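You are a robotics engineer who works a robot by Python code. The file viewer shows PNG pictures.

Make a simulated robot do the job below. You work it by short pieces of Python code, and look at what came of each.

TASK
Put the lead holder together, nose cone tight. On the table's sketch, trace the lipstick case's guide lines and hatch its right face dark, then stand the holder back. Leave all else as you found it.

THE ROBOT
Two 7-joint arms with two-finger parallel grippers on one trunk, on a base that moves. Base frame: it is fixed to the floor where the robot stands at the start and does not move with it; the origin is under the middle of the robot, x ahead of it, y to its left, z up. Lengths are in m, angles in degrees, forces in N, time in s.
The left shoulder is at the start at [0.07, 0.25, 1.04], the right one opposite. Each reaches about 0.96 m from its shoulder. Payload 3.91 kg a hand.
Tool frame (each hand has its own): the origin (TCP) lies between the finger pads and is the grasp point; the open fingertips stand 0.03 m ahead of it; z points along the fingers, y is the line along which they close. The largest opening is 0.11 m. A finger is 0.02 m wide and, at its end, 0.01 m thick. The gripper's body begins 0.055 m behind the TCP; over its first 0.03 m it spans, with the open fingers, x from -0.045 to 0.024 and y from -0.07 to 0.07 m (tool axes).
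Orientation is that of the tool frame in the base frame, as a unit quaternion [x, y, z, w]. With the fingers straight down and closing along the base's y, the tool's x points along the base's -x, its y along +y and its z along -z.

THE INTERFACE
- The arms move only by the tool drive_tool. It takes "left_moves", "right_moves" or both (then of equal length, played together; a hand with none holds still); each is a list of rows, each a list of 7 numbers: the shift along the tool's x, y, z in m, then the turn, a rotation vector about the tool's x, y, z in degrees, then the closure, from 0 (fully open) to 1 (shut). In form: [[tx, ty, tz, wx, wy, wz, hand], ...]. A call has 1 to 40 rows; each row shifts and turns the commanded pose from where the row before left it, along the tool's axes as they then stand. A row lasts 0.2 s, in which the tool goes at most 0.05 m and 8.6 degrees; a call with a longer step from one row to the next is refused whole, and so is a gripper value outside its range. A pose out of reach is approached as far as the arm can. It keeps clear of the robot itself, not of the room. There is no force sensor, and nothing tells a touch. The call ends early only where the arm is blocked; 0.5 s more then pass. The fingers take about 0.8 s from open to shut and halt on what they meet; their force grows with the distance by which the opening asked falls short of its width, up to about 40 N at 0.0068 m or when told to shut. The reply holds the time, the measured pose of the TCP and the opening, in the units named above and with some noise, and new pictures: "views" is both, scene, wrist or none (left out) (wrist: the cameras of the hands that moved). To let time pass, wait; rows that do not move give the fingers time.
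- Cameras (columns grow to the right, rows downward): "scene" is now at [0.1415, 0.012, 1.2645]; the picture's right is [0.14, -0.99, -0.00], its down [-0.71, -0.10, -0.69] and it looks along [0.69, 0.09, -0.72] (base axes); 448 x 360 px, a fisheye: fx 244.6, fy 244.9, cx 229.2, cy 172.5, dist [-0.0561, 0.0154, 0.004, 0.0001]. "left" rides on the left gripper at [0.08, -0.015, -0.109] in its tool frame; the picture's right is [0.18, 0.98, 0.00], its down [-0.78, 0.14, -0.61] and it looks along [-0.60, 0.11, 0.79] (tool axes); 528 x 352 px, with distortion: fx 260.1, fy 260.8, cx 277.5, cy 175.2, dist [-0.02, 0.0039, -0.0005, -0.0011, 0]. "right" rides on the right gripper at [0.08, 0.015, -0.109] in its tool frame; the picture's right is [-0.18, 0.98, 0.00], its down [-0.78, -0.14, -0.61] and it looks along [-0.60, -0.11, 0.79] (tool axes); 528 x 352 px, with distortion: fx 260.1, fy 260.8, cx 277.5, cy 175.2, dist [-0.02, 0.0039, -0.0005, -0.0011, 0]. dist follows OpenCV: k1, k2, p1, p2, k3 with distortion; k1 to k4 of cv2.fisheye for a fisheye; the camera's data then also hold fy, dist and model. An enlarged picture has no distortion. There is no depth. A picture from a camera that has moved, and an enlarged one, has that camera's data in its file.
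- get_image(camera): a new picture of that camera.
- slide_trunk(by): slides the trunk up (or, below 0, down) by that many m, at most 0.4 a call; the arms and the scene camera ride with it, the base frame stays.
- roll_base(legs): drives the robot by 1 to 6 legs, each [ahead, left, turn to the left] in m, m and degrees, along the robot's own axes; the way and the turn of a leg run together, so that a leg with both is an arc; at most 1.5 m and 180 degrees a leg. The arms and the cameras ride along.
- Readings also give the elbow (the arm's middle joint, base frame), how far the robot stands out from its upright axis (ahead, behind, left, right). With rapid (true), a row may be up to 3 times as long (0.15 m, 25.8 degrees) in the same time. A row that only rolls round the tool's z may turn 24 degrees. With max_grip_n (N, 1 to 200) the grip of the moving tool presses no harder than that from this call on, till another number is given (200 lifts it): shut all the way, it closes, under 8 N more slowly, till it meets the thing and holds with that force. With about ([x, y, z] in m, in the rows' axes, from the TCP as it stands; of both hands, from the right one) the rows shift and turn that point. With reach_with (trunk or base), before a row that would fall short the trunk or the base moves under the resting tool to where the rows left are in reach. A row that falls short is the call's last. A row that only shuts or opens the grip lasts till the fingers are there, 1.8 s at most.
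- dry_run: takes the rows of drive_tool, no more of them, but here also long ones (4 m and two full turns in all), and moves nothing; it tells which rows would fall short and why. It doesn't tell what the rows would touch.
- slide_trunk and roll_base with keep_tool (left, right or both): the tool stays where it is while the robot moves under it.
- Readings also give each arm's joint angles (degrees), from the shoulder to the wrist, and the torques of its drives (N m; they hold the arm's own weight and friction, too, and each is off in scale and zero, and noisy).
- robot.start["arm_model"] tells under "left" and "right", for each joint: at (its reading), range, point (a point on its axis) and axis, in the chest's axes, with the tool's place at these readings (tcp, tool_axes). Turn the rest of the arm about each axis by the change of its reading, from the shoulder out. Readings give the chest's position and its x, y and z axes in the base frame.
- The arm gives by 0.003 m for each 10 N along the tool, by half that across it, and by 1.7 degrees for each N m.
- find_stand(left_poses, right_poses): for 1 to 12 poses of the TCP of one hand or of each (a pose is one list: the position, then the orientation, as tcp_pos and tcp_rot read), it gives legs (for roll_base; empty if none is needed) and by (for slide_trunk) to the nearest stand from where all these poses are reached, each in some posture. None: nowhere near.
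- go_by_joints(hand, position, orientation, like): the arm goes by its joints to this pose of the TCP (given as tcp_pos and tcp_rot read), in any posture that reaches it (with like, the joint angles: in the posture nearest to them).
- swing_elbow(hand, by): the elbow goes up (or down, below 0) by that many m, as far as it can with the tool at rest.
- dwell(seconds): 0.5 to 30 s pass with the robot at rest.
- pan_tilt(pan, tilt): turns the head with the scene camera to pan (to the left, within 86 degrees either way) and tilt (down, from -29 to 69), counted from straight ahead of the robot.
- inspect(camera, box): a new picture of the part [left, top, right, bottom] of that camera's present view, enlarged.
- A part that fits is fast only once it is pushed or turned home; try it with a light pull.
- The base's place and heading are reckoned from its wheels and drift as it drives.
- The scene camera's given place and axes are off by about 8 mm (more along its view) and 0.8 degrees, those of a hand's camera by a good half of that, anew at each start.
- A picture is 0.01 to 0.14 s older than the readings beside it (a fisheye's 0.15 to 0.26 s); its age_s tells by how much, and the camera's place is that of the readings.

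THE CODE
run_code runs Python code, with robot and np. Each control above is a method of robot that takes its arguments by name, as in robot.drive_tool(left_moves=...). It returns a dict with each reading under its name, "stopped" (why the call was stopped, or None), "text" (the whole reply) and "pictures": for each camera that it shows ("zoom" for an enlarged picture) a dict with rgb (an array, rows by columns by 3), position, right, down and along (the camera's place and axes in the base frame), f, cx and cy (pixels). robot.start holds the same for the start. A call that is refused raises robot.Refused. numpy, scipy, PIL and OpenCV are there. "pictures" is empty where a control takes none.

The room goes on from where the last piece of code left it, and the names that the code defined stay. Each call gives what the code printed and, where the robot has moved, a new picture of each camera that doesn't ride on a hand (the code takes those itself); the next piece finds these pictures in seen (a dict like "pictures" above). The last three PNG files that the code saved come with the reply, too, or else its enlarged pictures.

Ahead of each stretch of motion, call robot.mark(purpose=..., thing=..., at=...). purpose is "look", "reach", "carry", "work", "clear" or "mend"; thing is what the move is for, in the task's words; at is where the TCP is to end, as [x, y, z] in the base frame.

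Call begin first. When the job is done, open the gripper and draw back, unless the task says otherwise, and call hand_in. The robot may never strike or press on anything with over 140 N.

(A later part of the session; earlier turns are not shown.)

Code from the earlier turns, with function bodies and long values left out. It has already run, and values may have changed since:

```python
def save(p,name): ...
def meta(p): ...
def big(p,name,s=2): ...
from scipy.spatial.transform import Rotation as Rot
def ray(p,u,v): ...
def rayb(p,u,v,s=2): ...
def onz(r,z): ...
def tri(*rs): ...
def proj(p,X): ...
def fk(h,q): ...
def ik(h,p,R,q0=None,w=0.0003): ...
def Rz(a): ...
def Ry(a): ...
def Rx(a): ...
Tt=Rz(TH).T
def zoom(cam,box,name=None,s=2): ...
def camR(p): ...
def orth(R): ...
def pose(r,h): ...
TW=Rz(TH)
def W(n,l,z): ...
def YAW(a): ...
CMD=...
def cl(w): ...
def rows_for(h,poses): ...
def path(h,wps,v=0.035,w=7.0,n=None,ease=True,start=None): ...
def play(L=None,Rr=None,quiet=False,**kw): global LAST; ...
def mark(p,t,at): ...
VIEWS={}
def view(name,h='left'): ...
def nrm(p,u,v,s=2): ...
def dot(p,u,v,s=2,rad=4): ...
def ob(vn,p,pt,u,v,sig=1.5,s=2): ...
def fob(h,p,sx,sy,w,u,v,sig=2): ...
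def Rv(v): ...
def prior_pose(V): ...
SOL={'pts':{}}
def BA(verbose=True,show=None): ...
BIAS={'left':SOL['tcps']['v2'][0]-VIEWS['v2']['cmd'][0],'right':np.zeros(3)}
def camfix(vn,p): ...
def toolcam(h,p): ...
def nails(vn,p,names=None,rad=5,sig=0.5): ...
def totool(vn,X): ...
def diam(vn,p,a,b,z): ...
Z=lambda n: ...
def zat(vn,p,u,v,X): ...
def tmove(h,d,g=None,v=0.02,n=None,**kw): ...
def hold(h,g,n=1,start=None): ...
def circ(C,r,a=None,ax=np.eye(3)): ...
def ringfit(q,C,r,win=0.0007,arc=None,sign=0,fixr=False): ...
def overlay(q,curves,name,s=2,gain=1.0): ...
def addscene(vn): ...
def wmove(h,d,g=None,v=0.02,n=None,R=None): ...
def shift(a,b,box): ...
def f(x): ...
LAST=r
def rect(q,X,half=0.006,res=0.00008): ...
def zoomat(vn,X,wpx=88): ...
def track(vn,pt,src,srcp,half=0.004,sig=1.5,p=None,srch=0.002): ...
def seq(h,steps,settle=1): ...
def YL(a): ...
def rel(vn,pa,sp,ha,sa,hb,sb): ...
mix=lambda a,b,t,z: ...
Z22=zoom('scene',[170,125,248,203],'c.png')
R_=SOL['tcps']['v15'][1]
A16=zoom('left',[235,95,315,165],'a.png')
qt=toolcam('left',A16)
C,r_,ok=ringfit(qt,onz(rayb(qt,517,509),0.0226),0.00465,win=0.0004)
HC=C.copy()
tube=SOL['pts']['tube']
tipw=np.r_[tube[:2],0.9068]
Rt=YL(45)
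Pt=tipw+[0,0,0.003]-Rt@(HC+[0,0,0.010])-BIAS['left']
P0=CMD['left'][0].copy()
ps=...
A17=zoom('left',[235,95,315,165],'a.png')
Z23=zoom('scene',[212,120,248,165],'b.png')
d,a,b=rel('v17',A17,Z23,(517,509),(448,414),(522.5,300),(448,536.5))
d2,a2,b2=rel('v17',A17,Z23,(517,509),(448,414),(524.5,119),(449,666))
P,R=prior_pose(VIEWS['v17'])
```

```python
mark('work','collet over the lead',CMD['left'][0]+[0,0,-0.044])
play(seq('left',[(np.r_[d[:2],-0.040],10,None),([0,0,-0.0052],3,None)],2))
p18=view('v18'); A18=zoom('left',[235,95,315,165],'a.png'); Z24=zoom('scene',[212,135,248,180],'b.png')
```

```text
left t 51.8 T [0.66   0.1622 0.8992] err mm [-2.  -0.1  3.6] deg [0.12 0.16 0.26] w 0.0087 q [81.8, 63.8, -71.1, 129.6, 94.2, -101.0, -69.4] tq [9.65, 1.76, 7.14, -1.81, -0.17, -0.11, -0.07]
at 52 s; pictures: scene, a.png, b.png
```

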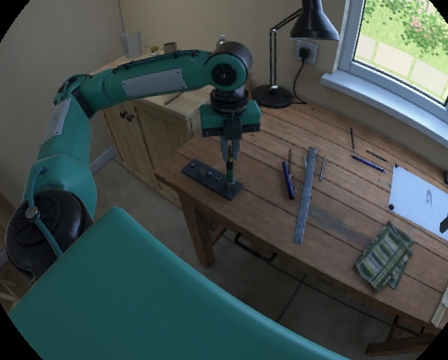

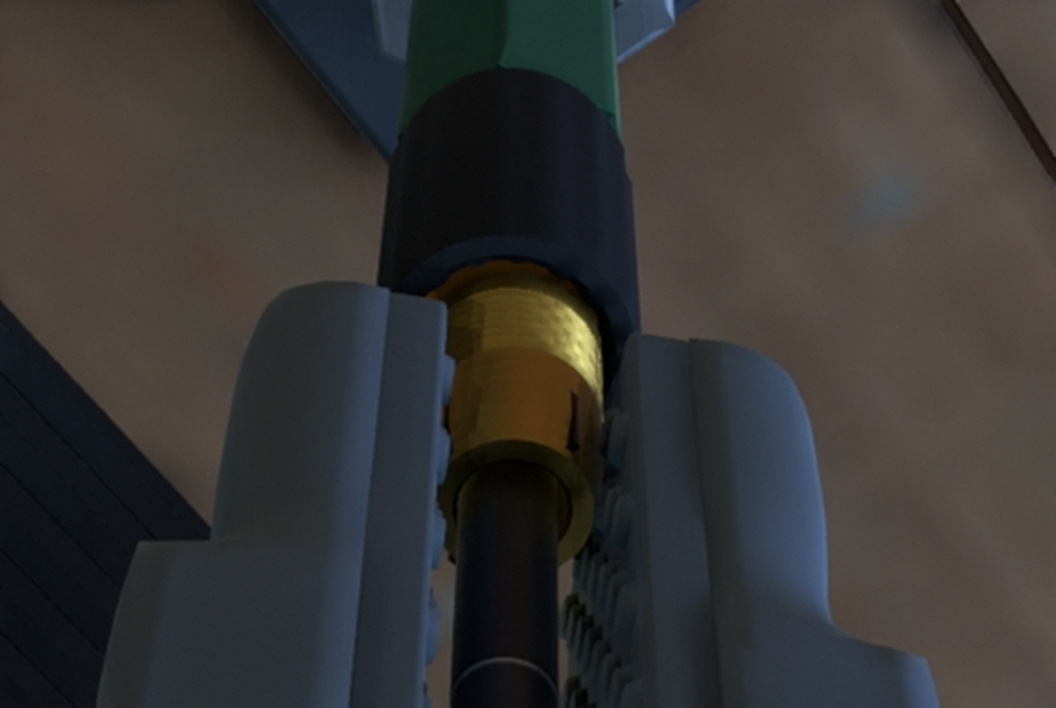

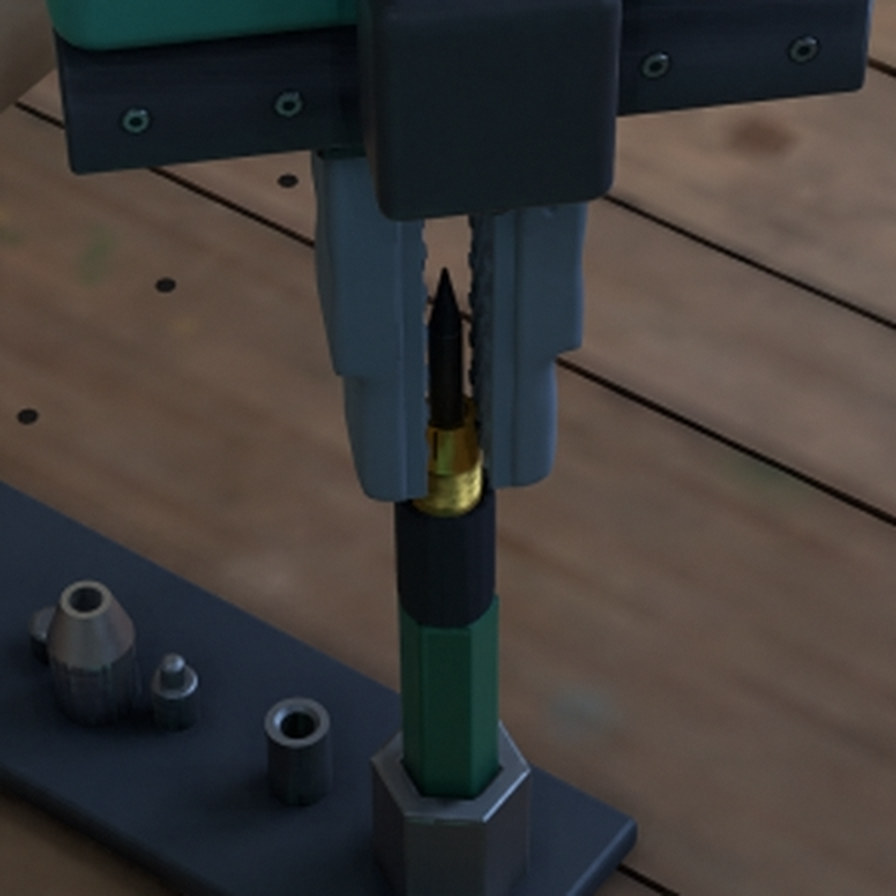

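```python
P0=CMD['left'][0].copy(); cn=SOL['pts']['cone']; R0_=CMD['left'][1]
mark('clear','collet',P0+[0,0,0.02]+R0_@np.array([0.024,0,0]))
play(seq('left',[([0,0,0.001],1,1.0),([0,0,0],1,cl(0.024))],1),quiet=True)
Rt=Rv(TW@np.radians([0,-0.3,0]))@YAW(90); BIAS['left']=TW@np.array([-0.0022,0.0005,0.0012])
Pt=cn+[0,0,0.03+0.004]-BIAS['left']
mark('reach','nose cone',cn+[0,0,0.011])
P1=P0+[0,0,0.02]+R0_@np.array([0.024,0,0])
ps=path('left',[(P0+[0,0,0.008]+R0_@np.array([0.002,0,0]),None,None),(P1,YL(48),None),(mix(P1,Pt,0.55,0.90),YL(72),cl(0.025)),(mix(P1,Pt,1,0.855),Rt,None),(Pt,Rt,cl(0.025))],v=0.022,w=7.0)
play(ps+[ps[-1]])
p19=view('v19'); A19=zoom('left',[215,80,335,170],'a.png'); Z25=zoom('scene',[170,125,248,203],'b.png')
```

```text
left t 55.5 T [0.6553 0.2443 0.8193] err mm [-1.3  1.1  1.3] deg [0.07 0.39 0.1 ] w 0.0239 q [74.3, 76.5, -77.0, 128.1, 85.6, -90.4, -39.0] tq [8.39, 3.79, 8.38, 0.01, -0.23, -0.03, -0.12]
at 56 s; pictures: scene, a.png, b.png
```

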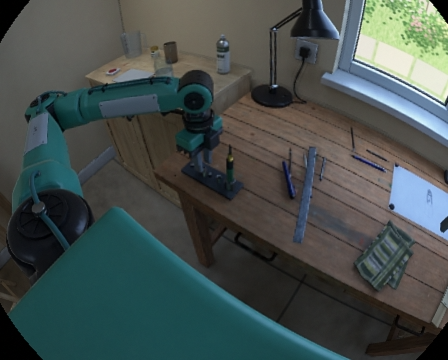

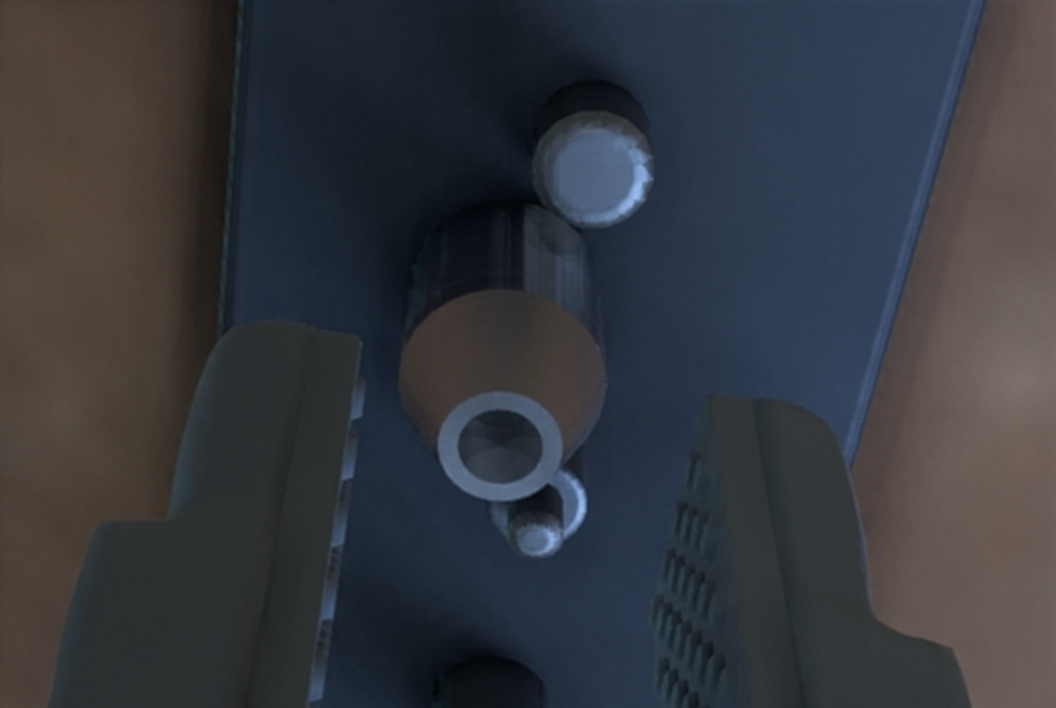

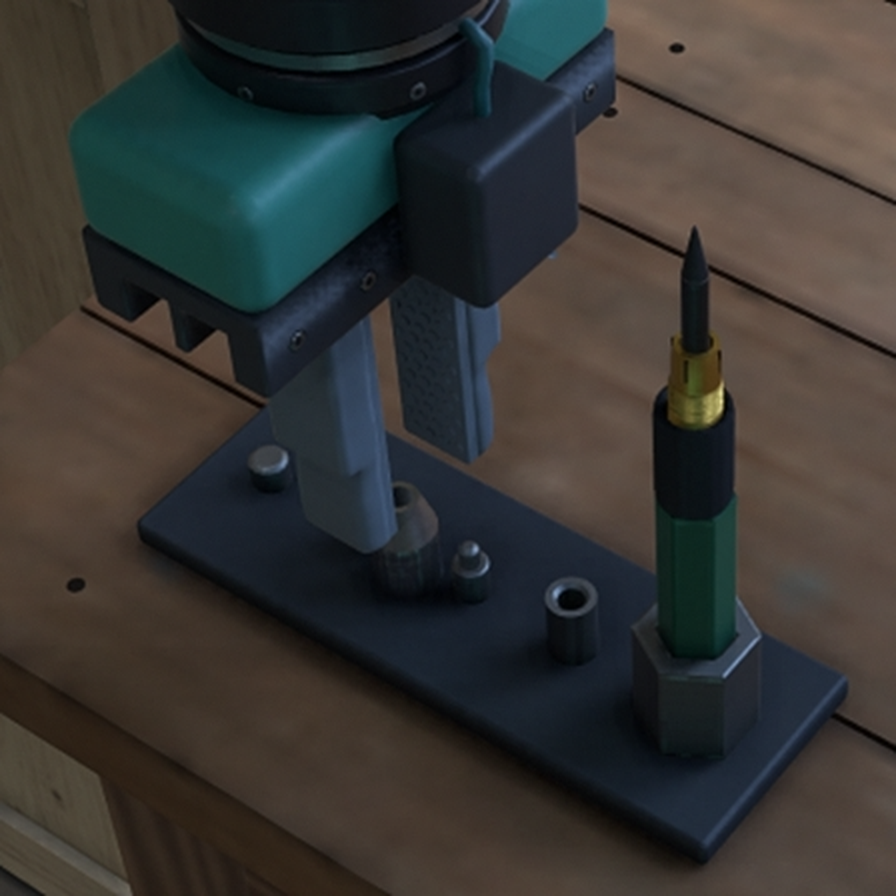

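```python
for n,uv in dict(cone=(500,446),post2=(592,174),post1=(536,539)).items(): ob('v19',A19,n,*uv)
nails('v19',p19)
VIEWS['s19']=dict(p=Z25,h='scene'); nails('s19',Z25,rad=7); ob('s19',Z25,'post3',268,459); ob('s19',Z25,'cup',571,594); ob('s19',Z25,'post1',469,549,2)
BA(show=['post1','post2','cone'])
for n in('post1','post2','cone'): print(n,totool('v19',SOL['pts'][n])*1000)
q=camfix('v19',A19); cn=SOL['pts']['cone']
C,r_,ok=ringfit(q,cn,0.0049,win=0.0004); print(Tt@C,r_,ok)
overlay(q,[circ(C,r_),circ(C-[0,0,0.0115],0.0085),circ(C-[0,0,0.028],0.0085)],'a.png',gain=2)
print('tip',Tt@zat('s19',Z25,695,227,SOL['pts']['tube']))
```

```text
v19 [('N1', np.float64(-0.1), np.float64(-2.5)), ('N2', np.float64(0.8), np.float64(-2.5))]
s19 [('N0', np.float64(0.3), np.float64(-0.2)), ('N5', np.float64(0.3), np.float64(-0.2))]
cost 43.4 n 253
left [-1.11  2.86  4.81] [-0.23 -0.26 -0.06] sd [0.35 0.26 0.52] [0.07 0.09 0.11]
right [-0. -0.  0.] [-0.  0.  0.] sd [4. 4. 4.] [0.46 0.46 0.46]
scene [-2.41  1.18  8.59] [-0.68 -1.02 -0.8 ] sd [1.21 1.3  1.75] [0.11 0.11 0.11]
ex [ 0.7491 -0.0001  0.0008 -0.      0.0003 -0.    ] [0.0008 0.0001 0.0001 0.0003 0.0005 0.001 ]
v1 dv [ 0.1 -0.3  0.1] [ 0.04 -0.06  0.1 ] vs cmd [-1.3  0.5  0.9] [0.11 0.03 0.08]
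v2 dv [-0.3  0.2  0.4] [ 0.01 -0.01 -0.05] vs cmd [-2.4  0.1  1.9] [-0.   -0.08  0.26]
v3 dv [-0.5 -0.1  0.9] [ 0.    0.04 -0.02] vs cmd [-1.9 -1.1  1.2] [-0.02  0.12  0.22]
v4 dv [-0.2 -0.5  0.1] [-0.01  0.03  0.03] vs cmd [-2.2  0.2  2.3] [-0.03  0.18  0.25]
v5 dv [ 0.   0.1 -0.2] [-0.04 -0.01  0.02] vs cmd [-2.   0.2  2.3] [-0.05  0.45 -0.09]
v6 dv [-0.2  1.4  0.2] [ 0.02 -0.02 -0.  ] vs cmd [-2.2 -0.4  3.1] [-0.1   0.47 -0.13]
v9 dv [ 0.2  0.1 -0.3] [ 0.02  0.01 -0.01] vs cmd [-2.5  0.7  1.4] [0.11 0.01 0.04]
v15 dv [ 0.   0.1 -0.5] [-0.03  0.01  0.02] vs cmd [-1.6  1.2  0.7] [-0.24  0.24  0.12]
v19 dv [ 0.6 -0.9 -0.7] [-0.01 -0.03 -0.11] vs cmd [-0.9  0.1  1.3] [-0.06  0.38  0.02]
cone [0.6544 0.2438 0.7853]
post1 [0.66   0.2283 0.7727]
post2 [0.6593 0.2585 0.765 ]
big []
f [ 0.2 -0.2  0.6  0.9  0.4 -0.1 -0.8  0.5  0.1  0.3  0.3  0.   0.3 -1.9
 -0.4  0.6 -0.  -0.4]
post1 [-15.0047   4.3481  46.6144]
post2 [15.1922  3.7015 54.2611]
cone [ 0.5096 -1.2509 34.0296]
[0.6545 0.2438 0.7853] 0.004808770025641846 0.96
tip [0.6612 0.163  0.9066]
at 56 s; pictures: a.png
```

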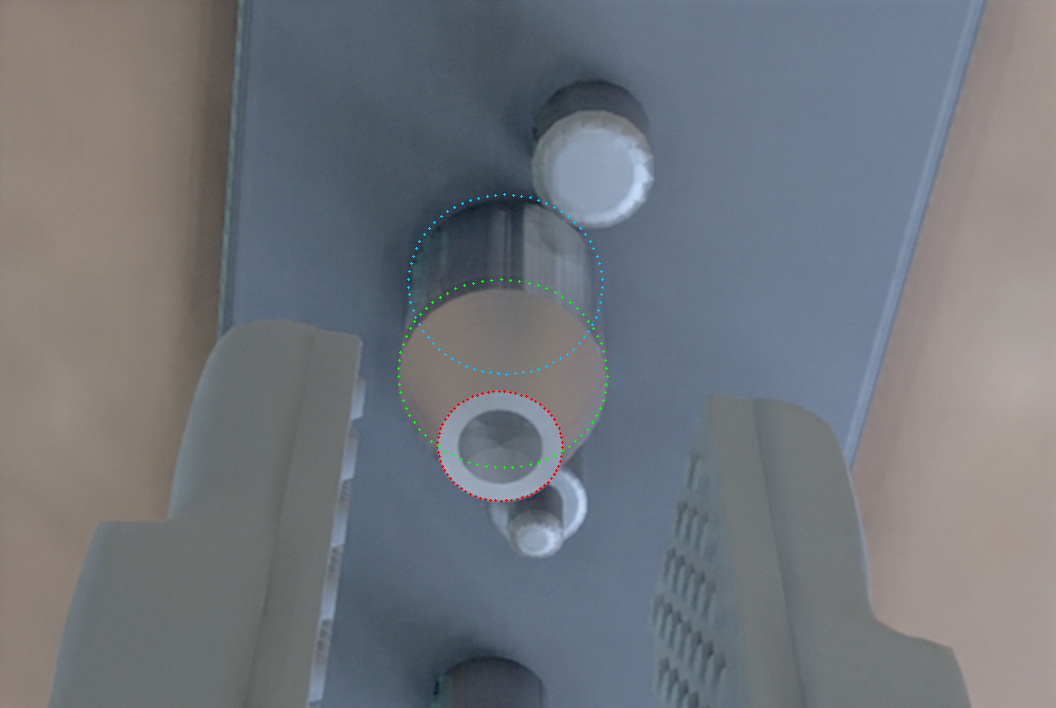

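```python
R_=SOL['tcps']['v19'][1]
play(seq('left',[(R_@np.array([0.0005,-0.0012,0.012]),3,None),(R_@np.array([0,0,0.0113]),3,None)],1))
play(hold('left',1.0),max_grip_n=30)
p20=view('v20'); A20=zoom('left',[235,105,315,185],'a.png')
qt=toolcam('left',A20)
P0=CMD['left'][0].copy(); 
# reach test of the whole screwing stroke (nothing moves)
tube=SOL['pts']['tube']; Pt=np.r_[tube[:2],0.95]-BIAS['left']
test=[(Pt,YL(180),1.0),(Pt,YL(272),1.0),(Pt-[0,0,0.055],YL(272),1.0)]+[(Pt-[0,0,0.055],YL(a),1.0) for a in range(250,-60,-20)]
print(robot.dry_run(left_moves=rows_for('left',test))['text'])
```

```text
left t 57.1 T [0.6544 0.2441 0.796 ] err mm [-1.   0.4  1.3] deg [ 0.07  0.39 -0.06] w 0.0239 q [71.7, 76.6, -78.4, 127.9, 82.9, -87.7, -39.2] tq [8.38, 5.19, 8.52, 0.96, -0.15, -0.05, -0.04]
left t 58.1 T [0.6539 0.2436 0.7961] err mm [-1.5 -0.1  1.4] deg [0.19 0.17 0.19] w 0.0162 q [71.7, 76.6, -78.3, 128.1, 82.6, -87.7, -39.0] tq [8.49, 4.71, 8.47, 1.16, -0.15, -0.06, -0.06]
every row is in reach
at 58 s; pictures: scene, a.png
```

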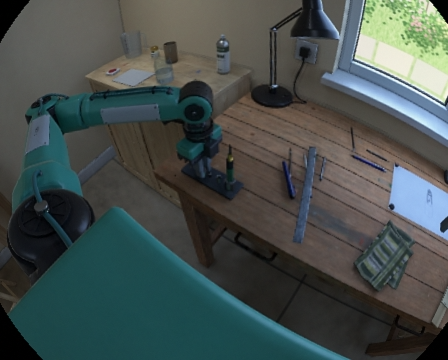

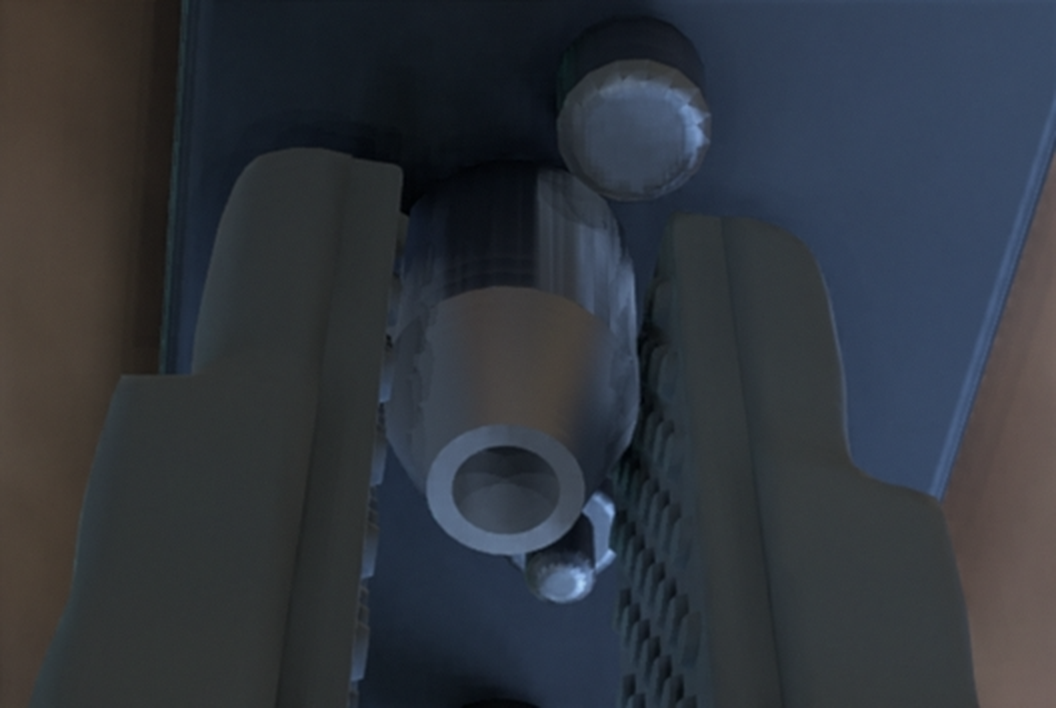

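```python
C,r_,ok=ringfit(qt,onz(rayb(qt,505,489),0.0107),0.0048,win=0.0004); print(C*1000,r_,ok); HN=C.copy()
tipw=np.r_[SOL['pts']['tube'][:2],0.9067]
BIAS['left']=TW@np.array([-0.0018,-0.0002,0.0016])
TILT=Rv(TW@np.radians([-0.1,-0.45,0]))
Rt=YL(276); Pt=tipw+[0,0,0.003]-Rt@(HN+[0,0,0.027])-BIAS['left']; P0=CMD['left'][0].copy()
mark('carry','nose cone',Pt+[0,0,-0.045])
ps=path('left',[(P0+[0,0,0.025],None,None),(P0+[0,0,0.075],YL(125),None),(mix(P0,Pt,0.15,0.925),YL(175),None),(mix(P0,Pt,0.65,Pt[2]+0.008),YL(230),None),(Pt,Rt,None)],v=0.028,w=8.3)
print(len(ps),robot.dry_run(left_moves=rows_for('left',ps))['text'])
play(ps+[ps[-1]]*2)
p21=view('v21'); A21=zoom('left',[235,85,315,175],'a.png'); Z26=zoom('scene',[212,120,248,165],'b.png'); big(p21,'c.png')
```

```text
[-0.4829 -0.1274 10.7   ] 0.00481504002233256 0.94
30 every row is in reach
left t 64.6 T [0.6614 0.1634 0.9469] err mm [-1.2  0.5  1.1] deg [-0.12  0.32  0.08] w 0.0162 q [90.3, 63.4, -72.5, 128.0, 100.9, -103.5, 161.8] tq [11.02, 0.71, 8.26, -2.86, -0.11, -0.06, -0.08]
at 65 s; pictures: scene, a.png, b.png, c.png
```

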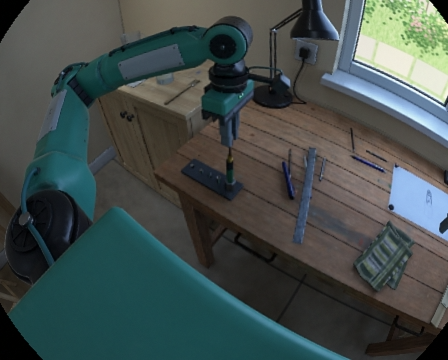

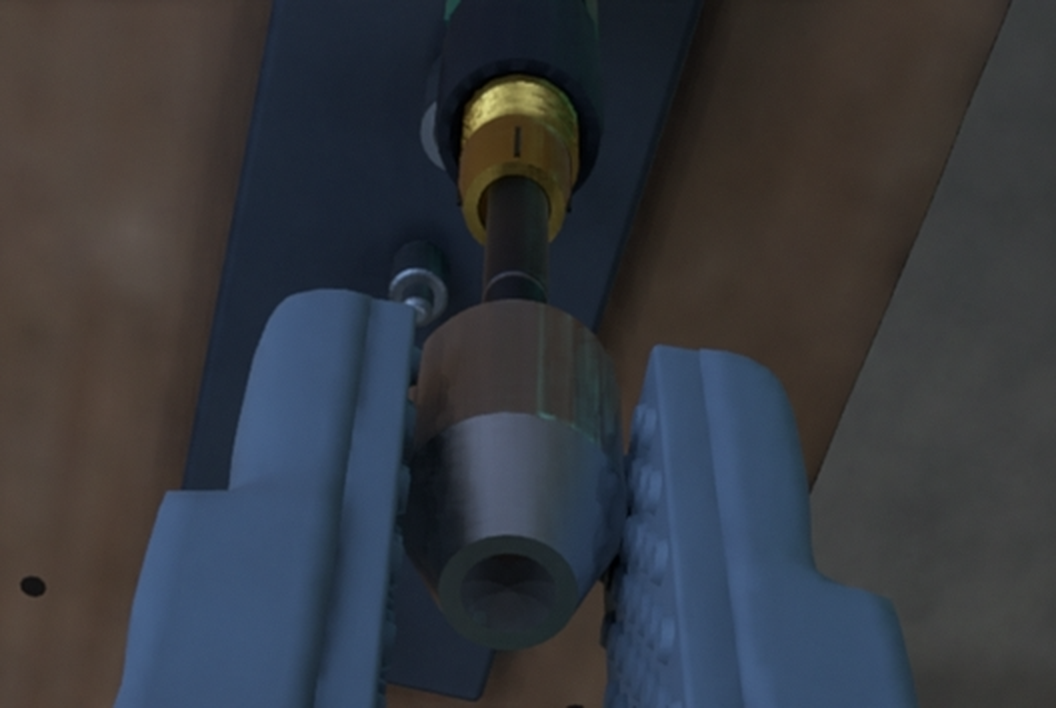

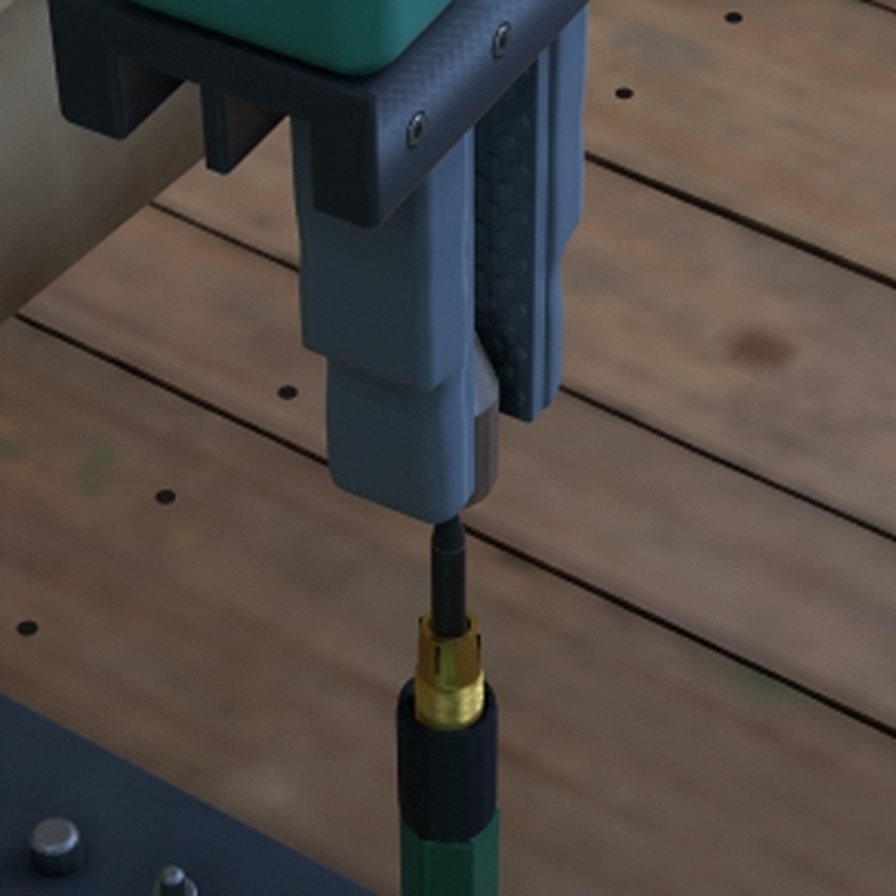

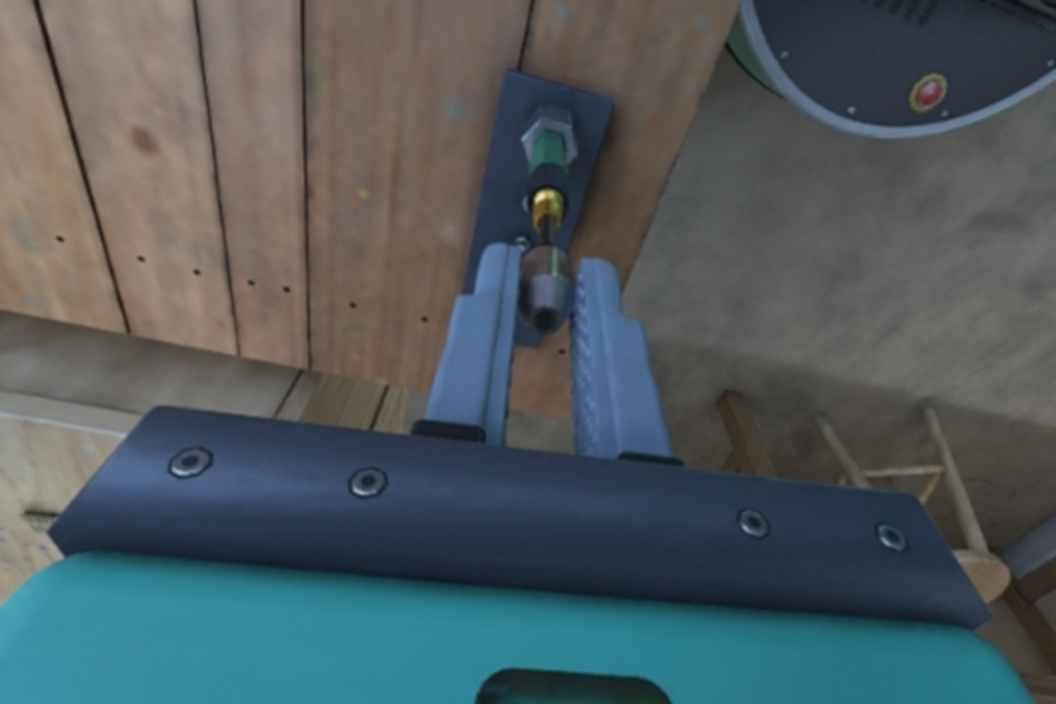

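```python
nails('v21',p21,rad=4)
VIEWS['s21']=dict(p=Z26,h='scene'); nails('s21',Z26,rad=10); nails('s21',zoom('scene',[165,135,246,206]),rad=7)
ob('v21',A21,'shoulder',516,302,2); ob('s21',Z26,'shoulder',449,540,2)
ob('v21',A21,'coltop',515.5,209,2); ob('s21',Z26,'coltop',451,626,2)
BA(show=['shoulder','coltop','tube'])
for n in('shoulder','coltop','tube'): print(n,totool('v21',SOL['pts'][n])*1000)
qt=toolcam('left',A21); C,r_,ok=ringfit(qt,onz(rayb(qt,508,592),0.0107),0.0048,win=0.0003); print(C*1000,r_,ok)
P,R=SOL['tcps']['v21']
cv=[circ(P+R@(C+[0,0,z]),r) for z,r in((0,0.0048),(0.01,0.0085),(0.027,0.0085))]+[circ(SOL['pts']['shoulder'],0.0027)]
overlay(camfix('v21',A21),cv,'a.png',gain=1.5); overlay(camfix('s21',Z26),cv,'b.png',gain=1.5)
print(Tt@(SOL['pts']['coltop']-(P+R@(C+[0,0,0.027])))*1000)
```

```text
v21 [('N0', np.float64(0.8), np.float64(-0.7)), ('N1', np.float64(0.3), np.float64(-0.3)), ('N2', np.float64(0.4), np.float64(-0.4)), ('N3', np.float64(0.3), np.float64(-0.4)), ('N4', np.float64(0.5), np.float64(-0.4)), ('N5', np.float64(0.6), np.float64(-0.3)), ('N6', np.float64(0.6), np.float64(-0.4)), ('N7', np.float64(0.8), np.float64(-0.4))]
s21 [('N1', np.float64(0.2), np.float64(0.0)), ('N2', np.float64(0.3), np.float64(-0.1)), ('N3', np.float64(0.2), np.float64(-0.1)), ('N7', np.float64(-0.0), np.float64(0.1))]
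s21 [('N0', np.float64(0.2), np.float64(0.1)), ('N1', np.float64(0.3), np.float64(0.1)), ('N2', np.float64(0.4), np.float64(0.0)), ('N3', np.float64(0.3), np.float64(-0.0))]
cost 47.4 n 287
left [-1.1   2.97  4.87] [-0.2  -0.27 -0.04] sd [0.34 0.23 0.51] [0.05 0.08 0.1 ]
right [-0. -0.  0.] [ 0. -0.  0.] sd [4. 4. 4.] [0.46 0.46 0.46]
scene [-2.71  0.93  8.13] [-0.71 -0.98 -0.82] sd [1.06 1.12 1.6 ] [0.09 0.1  0.1 ]
ex [ 0.7488 -0.0001  0.0008 -0.      0.0003  0.    ] [0.0007 0.0001 0.0001 0.0003 0.0005 0.001 ]
v1 dv [ 0.1 -0.4  0.1] [ 0.04 -0.04  0.11] vs cmd [-1.4  0.4  0.9] [0.11 0.04 0.1 ]
v2 dv [-0.3  0.3  0.4] [ 0.01 -0.01 -0.04] vs cmd [-2.5  0.2  1.9] [-0.   -0.08  0.27]
v3 dv [-0.6 -0.1  0.9] [ 0.    0.05 -0.01] vs cmd [-1.9 -1.1  1.2] [-0.02  0.13  0.23]
v4 dv [-0.3 -0.6  0.1] [-0.01  0.04  0.03] vs cmd [-2.2  0.2  2.3] [-0.03  0.19  0.26]
v5 dv [ 0.1 -0.  -0.2] [-0.05 -0.01  0.02] vs cmd [-2.   0.1  2.3] [-0.06  0.44 -0.09]
v6 dv [-0.1  1.3  0.2] [ 0.01 -0.03 -0.  ] vs cmd [-2.2 -0.5  3.1] [-0.11  0.47 -0.13]
v9 dv [ 0.3  0.  -0.3] [ 0.02  0.01 -0.01] vs cmd [-2.4  0.6  1.4] [0.1  0.01 0.03]
v15 dv [-0.   0.1 -0.5] [-0.03  0.02  0.03] vs cmd [-1.7  1.2  0.6] [-0.24  0.25  0.13]
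v19 dv [ 0.6 -0.9 -0.7] [-0.01 -0.03 -0.11] vs cmd [-1.   0.1  1.3] [-0.06  0.38  0.02]
v21 dv [0.2 0.3 0.1] [ 0.03 -0.01 -0.04] vs cmd [-1.9  0.7  0.4] [0.01 0.24 0.18]
coltop [0.6614 0.163  0.876 ]
shoulder [0.6611 0.1628 0.8948]
tube [0.6612 0.163  0.8667]
big []
f [ 0.2 -0.2  0.7  0.9  0.5 -0.1 -0.8  0.4  0.1  0.3  0.3  0.   0.3 -2.
 -0.4  0.6 -0.1 -0.4]
shoulder [ 0.7273 -0.1716 51.3512]
coltop [ 0.533  -0.3564 70.1803]
tube [ 0.4905 -0.134  79.5169]
[-0.4859 -0.1479 10.7   ] 0.004786239547312724 0.9
[  0.4378  -1.0401 -32.4774]
at 65 s; pictures: a.png, b.png
```

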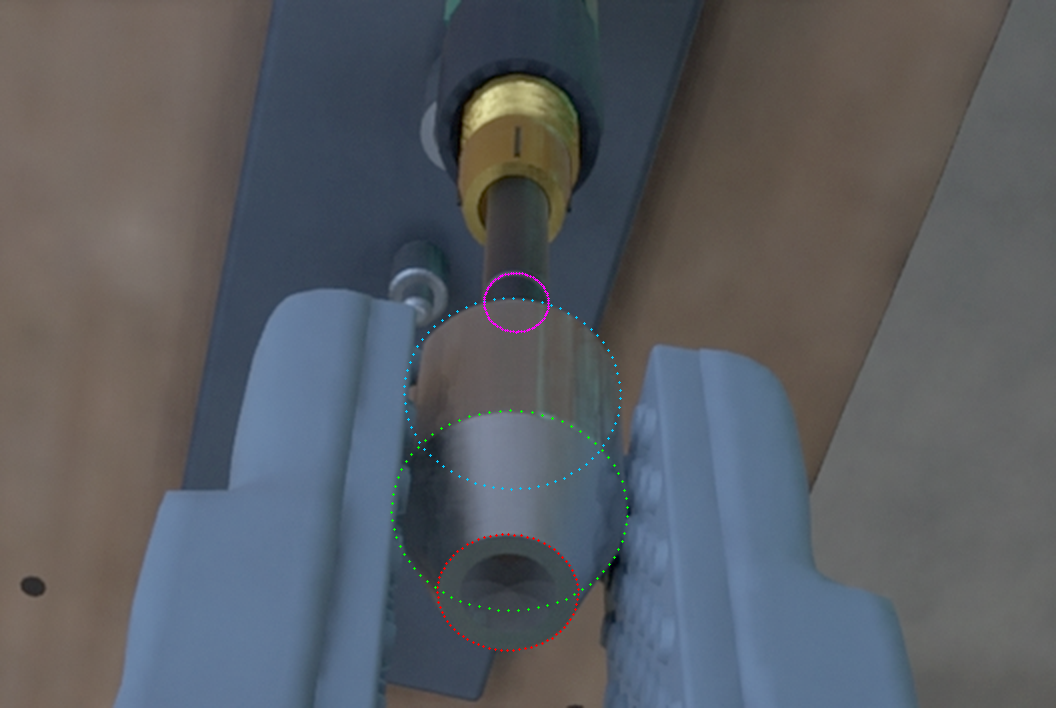

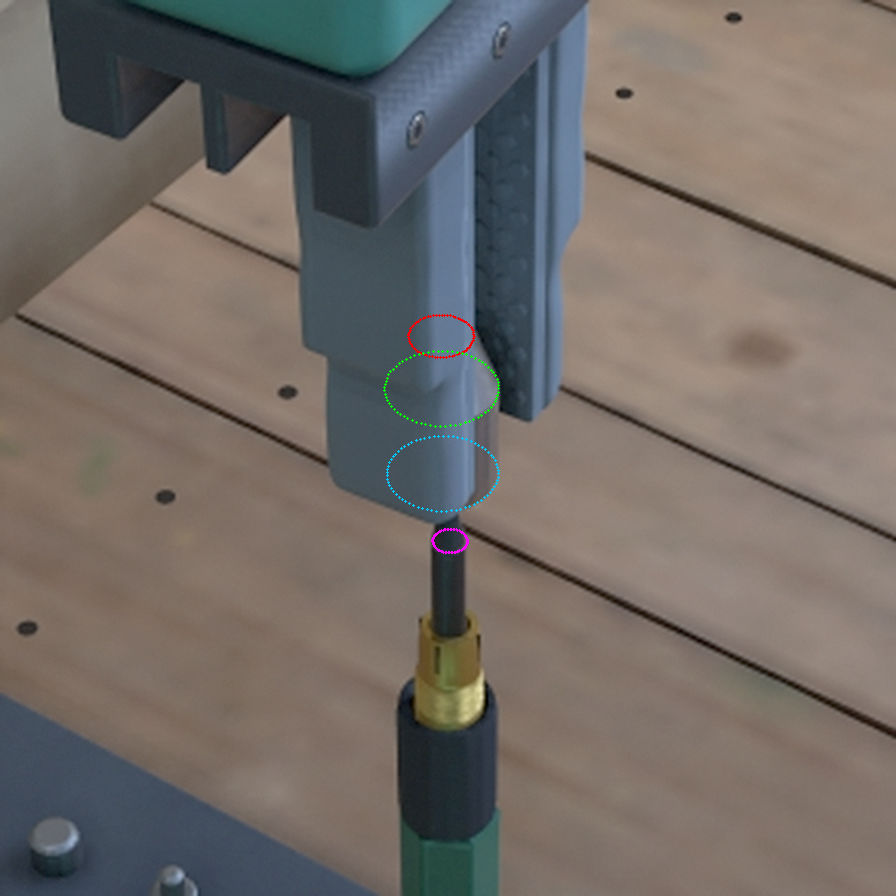

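```python
mark('work','nose cone onto the thread',CMD['left'][0]+[0,0,-0.045])
play(seq('left',[(TW@np.array([0.00035,-0.00105,-0.008]),3,None),([0,0,-0.030],8,None),([0,0,-0.005],3,None)],2))
p22=view('v22'); A22=zoom('left',[235,85,315,175],'a.png'); Z27=zoom('scene',[212,135,248,180],'b.png')
```

```text
left t 67.9 T [0.6616 0.1633 0.9022] err mm [-1.3  1.5 -0.6] deg [-0.12  0.32  0.08] w 0.0162 q [85.5, 64.2, -74.8, 129.4, 95.3, -99.5, 161.3] tq [10.58, 0.88, 8.47, -2.0, -0.13, -0.05, -0.05]
at 68 s; pictures: scene, a.png, b.png
```

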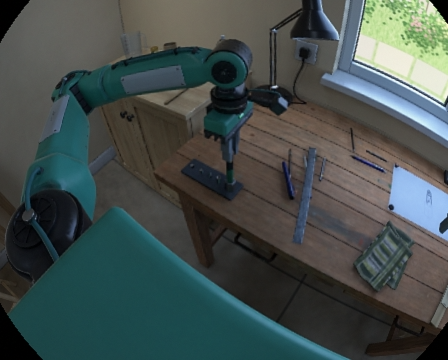

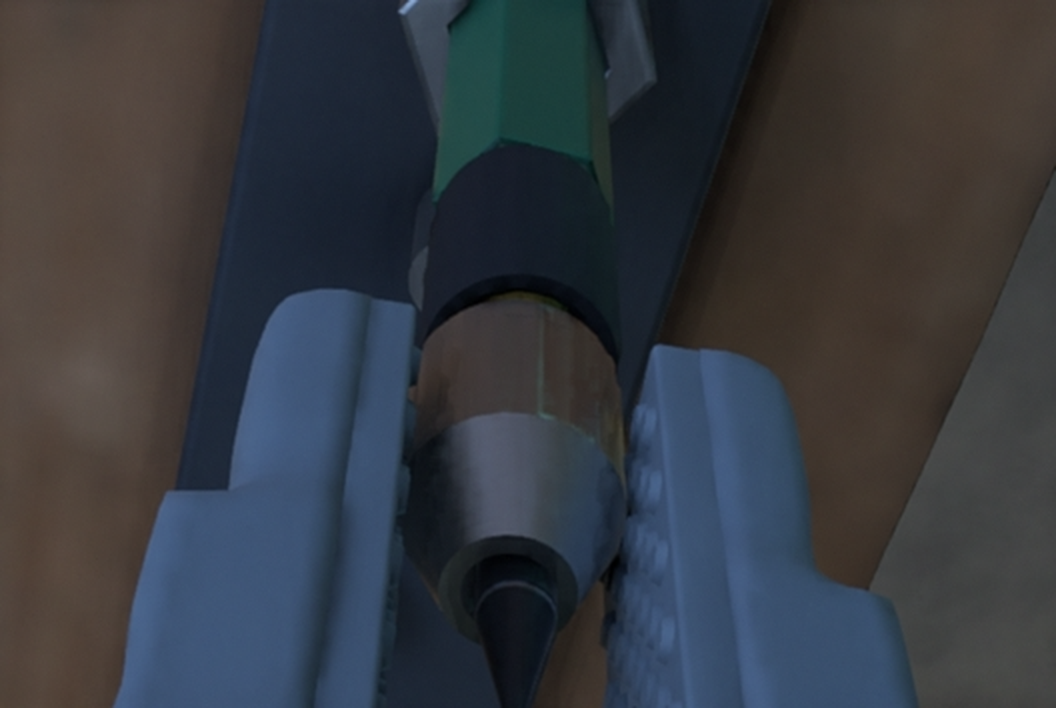

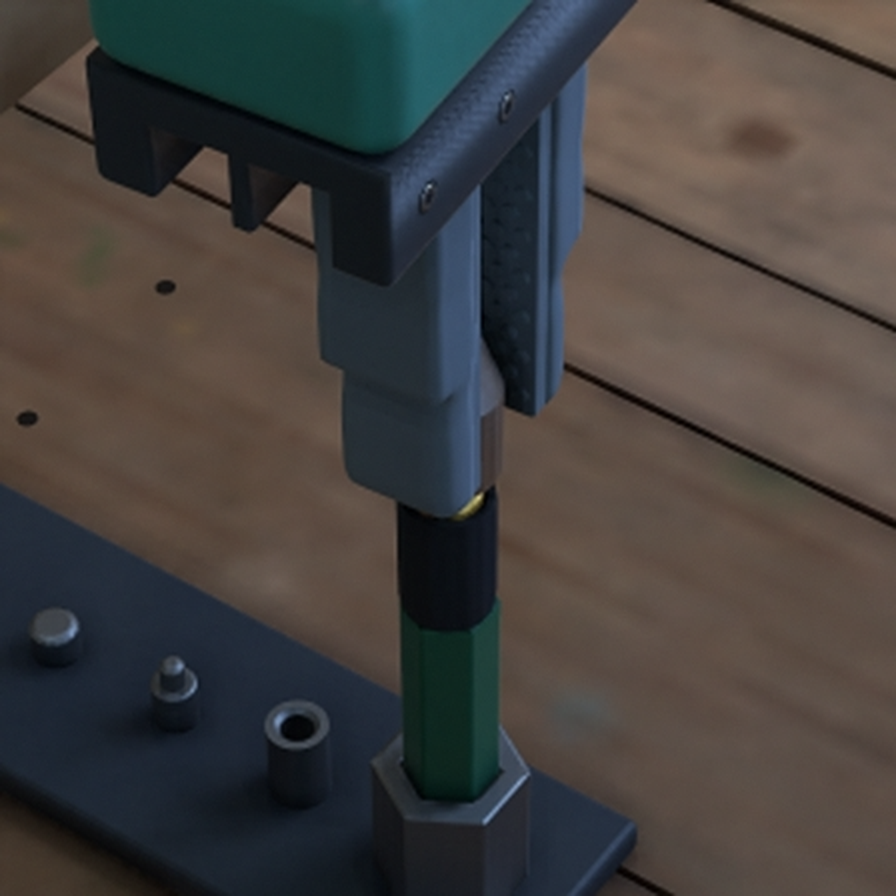

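```python
for i in range(4):
    r=play(seq('left',[([0,0,-0.002],2,None)],1))
    if r['left_joint torques'][2]<7.7: break
p23=view('v23'); A23=zoom('left',[235,85,315,175],'a.png'); Z28=zoom('scene',[212,135,248,180],'b.png')
```

```text
left t 68.6 T [0.6612 0.1621 0.9016] err mm [-1.7  0.3  0.8] deg [-0.12  0.32  0.08] w 0.0162 q [85.4, 64.3, -74.9, 129.5, 95.1, -99.4, 161.2] tq [10.26, 1.74, 8.41, -1.59, -0.17, -0.01, -0.06]
left t 69.3 T [0.6613 0.1608 0.8991] err mm [-1.7 -1.   0.3] deg [-0.12  0.32  0.08] w 0.0162 q [85.2, 64.2, -75.0, 129.5, 94.8, -99.2, 161.3] tq [10.56, 1.33, 7.72, -1.53, -0.01, -0.08, -0.06]
left t 70.0 T [0.6617 0.1605 0.899 ] err mm [-1.3 -1.3  2.2] deg [-0.06  0.41  0.08] w 0.0162 q [85.1, 64.1, -75.0, 129.3, 94.9, -99.3, 161.2] tq [9.45, 1.13, 7.42, -2.13, -0.35, 0.08, -0.09]
at 70 s; pictures: scene, a.png, b.png
```

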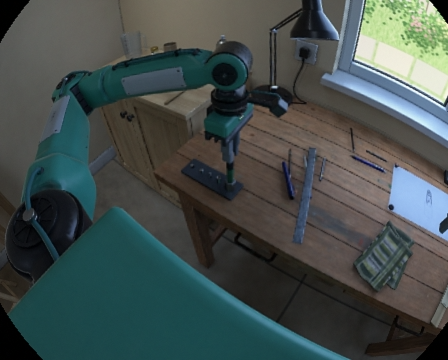

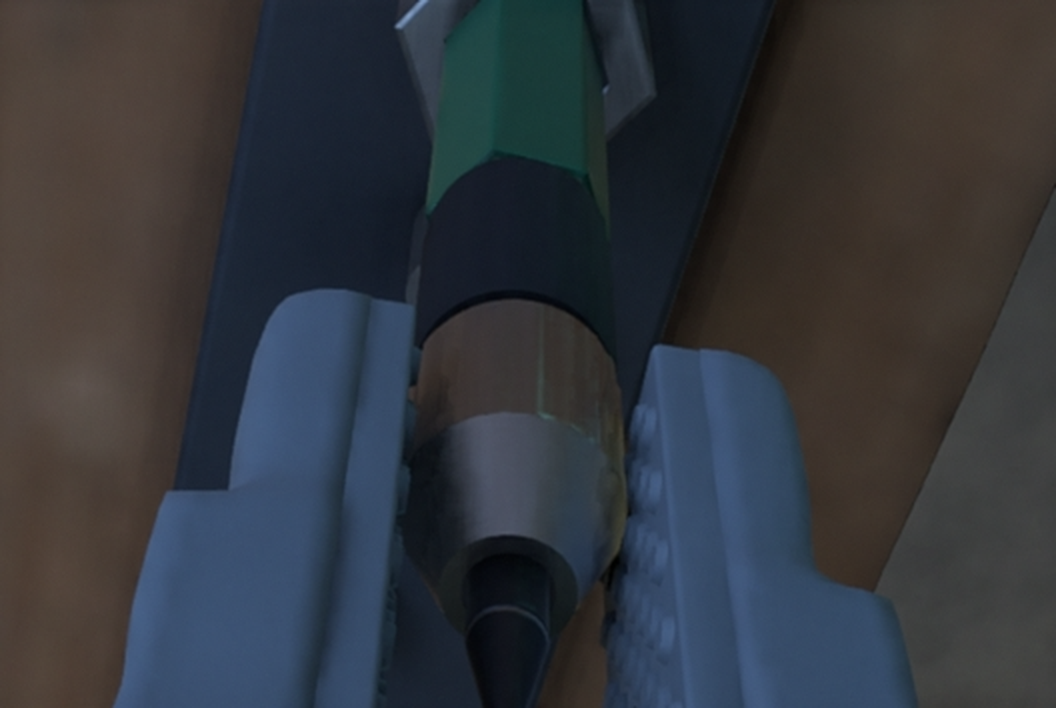

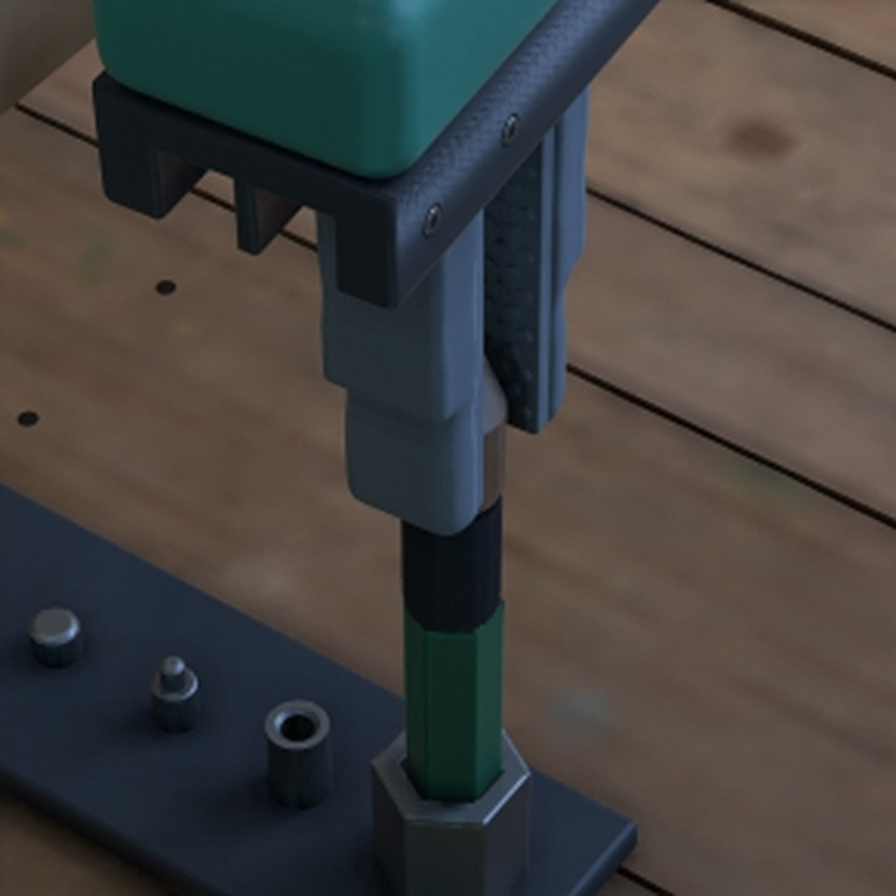

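```python
def roll(h,deg,step=24,g=None):
    P,R,g0=CMD[h]; n=int(np.ceil(abs(deg)/step-1e-9)); return [(P,R@Rz(deg*(i+1)/n),g0 if g is None else g) for i in range(n)]
def rollplay(h,deg,step=23.9,settle=1,**kw):
    ps=roll(h,deg,step); ps+= [ps[-1]]*settle
    rows=rows_for(h,ps)
    for x in rows: x[:5]=[0.]*5
    global LAST
    r=robot.drive_tool(**{h+'_moves':rows},views='none',**kw); LAST=r; CMD[h]=list(ps[-1]); P,R=pose(r,h)
    print('t',r['time_s'],'T',Tt@P,'err',(Tt@(P-CMD[h][0])*1000).round(1),np.degrees(Tt@Rot.from_matrix(R@CMD[h][1].T).as_rotvec()).round(2),'w',r[h+'_gripper_width'],'q7',r[h+'_joint angles'][6],'tq',r[h+'_joint torques'],r['stopped'])
    return r
mark('work','screw the nose cone tight',CMD['left'][0]+[0,0,-0.002])
P,R,g=CMD['left']; play([(P+TW@np.array([-0.00015,0.0005,0]),R@Rz(4),1.0),(P+TW@np.array([-0.0003,0.001,0]),R@Rz(12),1.0)],max_grip_n=14)
r=rollplay('left',90)
p24=view('v24'); A24=zoom('left',[235,85,315,175],'a.png'); Z29=zoom('scene',[195,135,255,205],'b.png')
```

```text
left t 70.9 T [0.6615 0.1613 0.8989] err mm [-1.1 -1.5  2.1] deg [-0.02  0.11  0.41] w 0.0158 q [84.7, 64.2, -74.5, 129.4, 94.7, -99.5, 149.4] tq [8.93, 1.99, 7.07, -1.22, -0.02, 0.0, -0.1]
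t 72.2 T [0.6616 0.1621 0.8987] err [-1.1 -0.7  1.9] [-0.2   0.07  0.28] w 0.0158 q7 59.0 tq [9.5, 1.44, 6.86, -1.66, -0.08, -0.07, -0.03] None
at 72 s; pictures: scene, a.png, b.png
```

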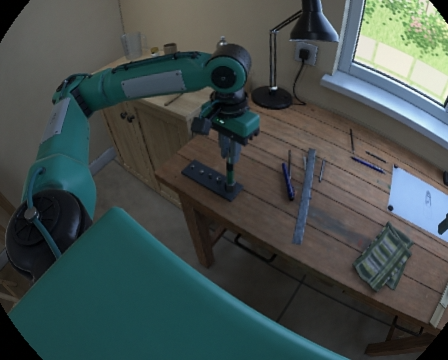

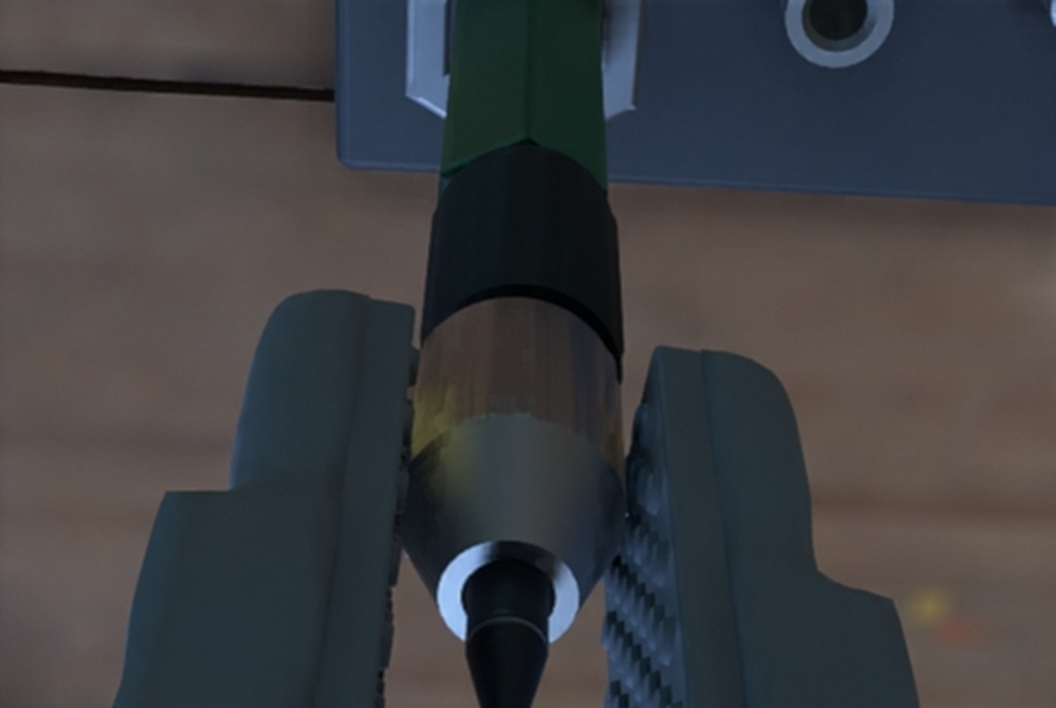

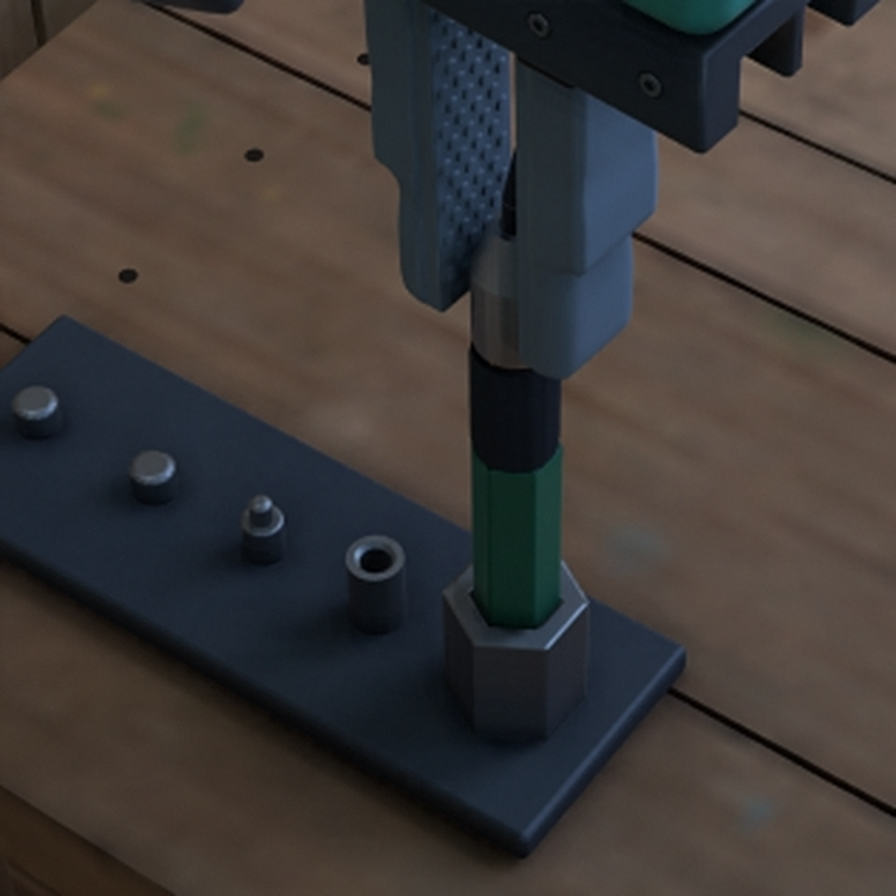

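```python
for a in (115,110):
    r=rollplay('left',a)
    if abs(r['left_joint torques'][6]+0.07)>0.1: break
p25=view('v25'); A25=zoom('left',[235,85,315,175],'a.png'); Z30=zoom('scene',[195,135,255,205],'b.png')
```

```text
t 73.8 T [0.6615 0.1619 0.8982] err [-1.1 -1.   1.4] [-0.08  0.3  -0.06] w 0.0158 q7 -56.1 tq [10.21, 1.2, 7.49, -2.04, -0.14, -0.03, -0.01] None
t 75.4 T [0.6625 0.1622 0.8981] err [-0.2 -0.6  1.3] [-0.02  0.01  0.1 ] w 0.0158 q7 -165.6 tq [11.0, 2.36, 7.91, -1.9, -0.13, 0.03, -0.05] None
at 75 s; pictures: scene, a.png, b.png
```

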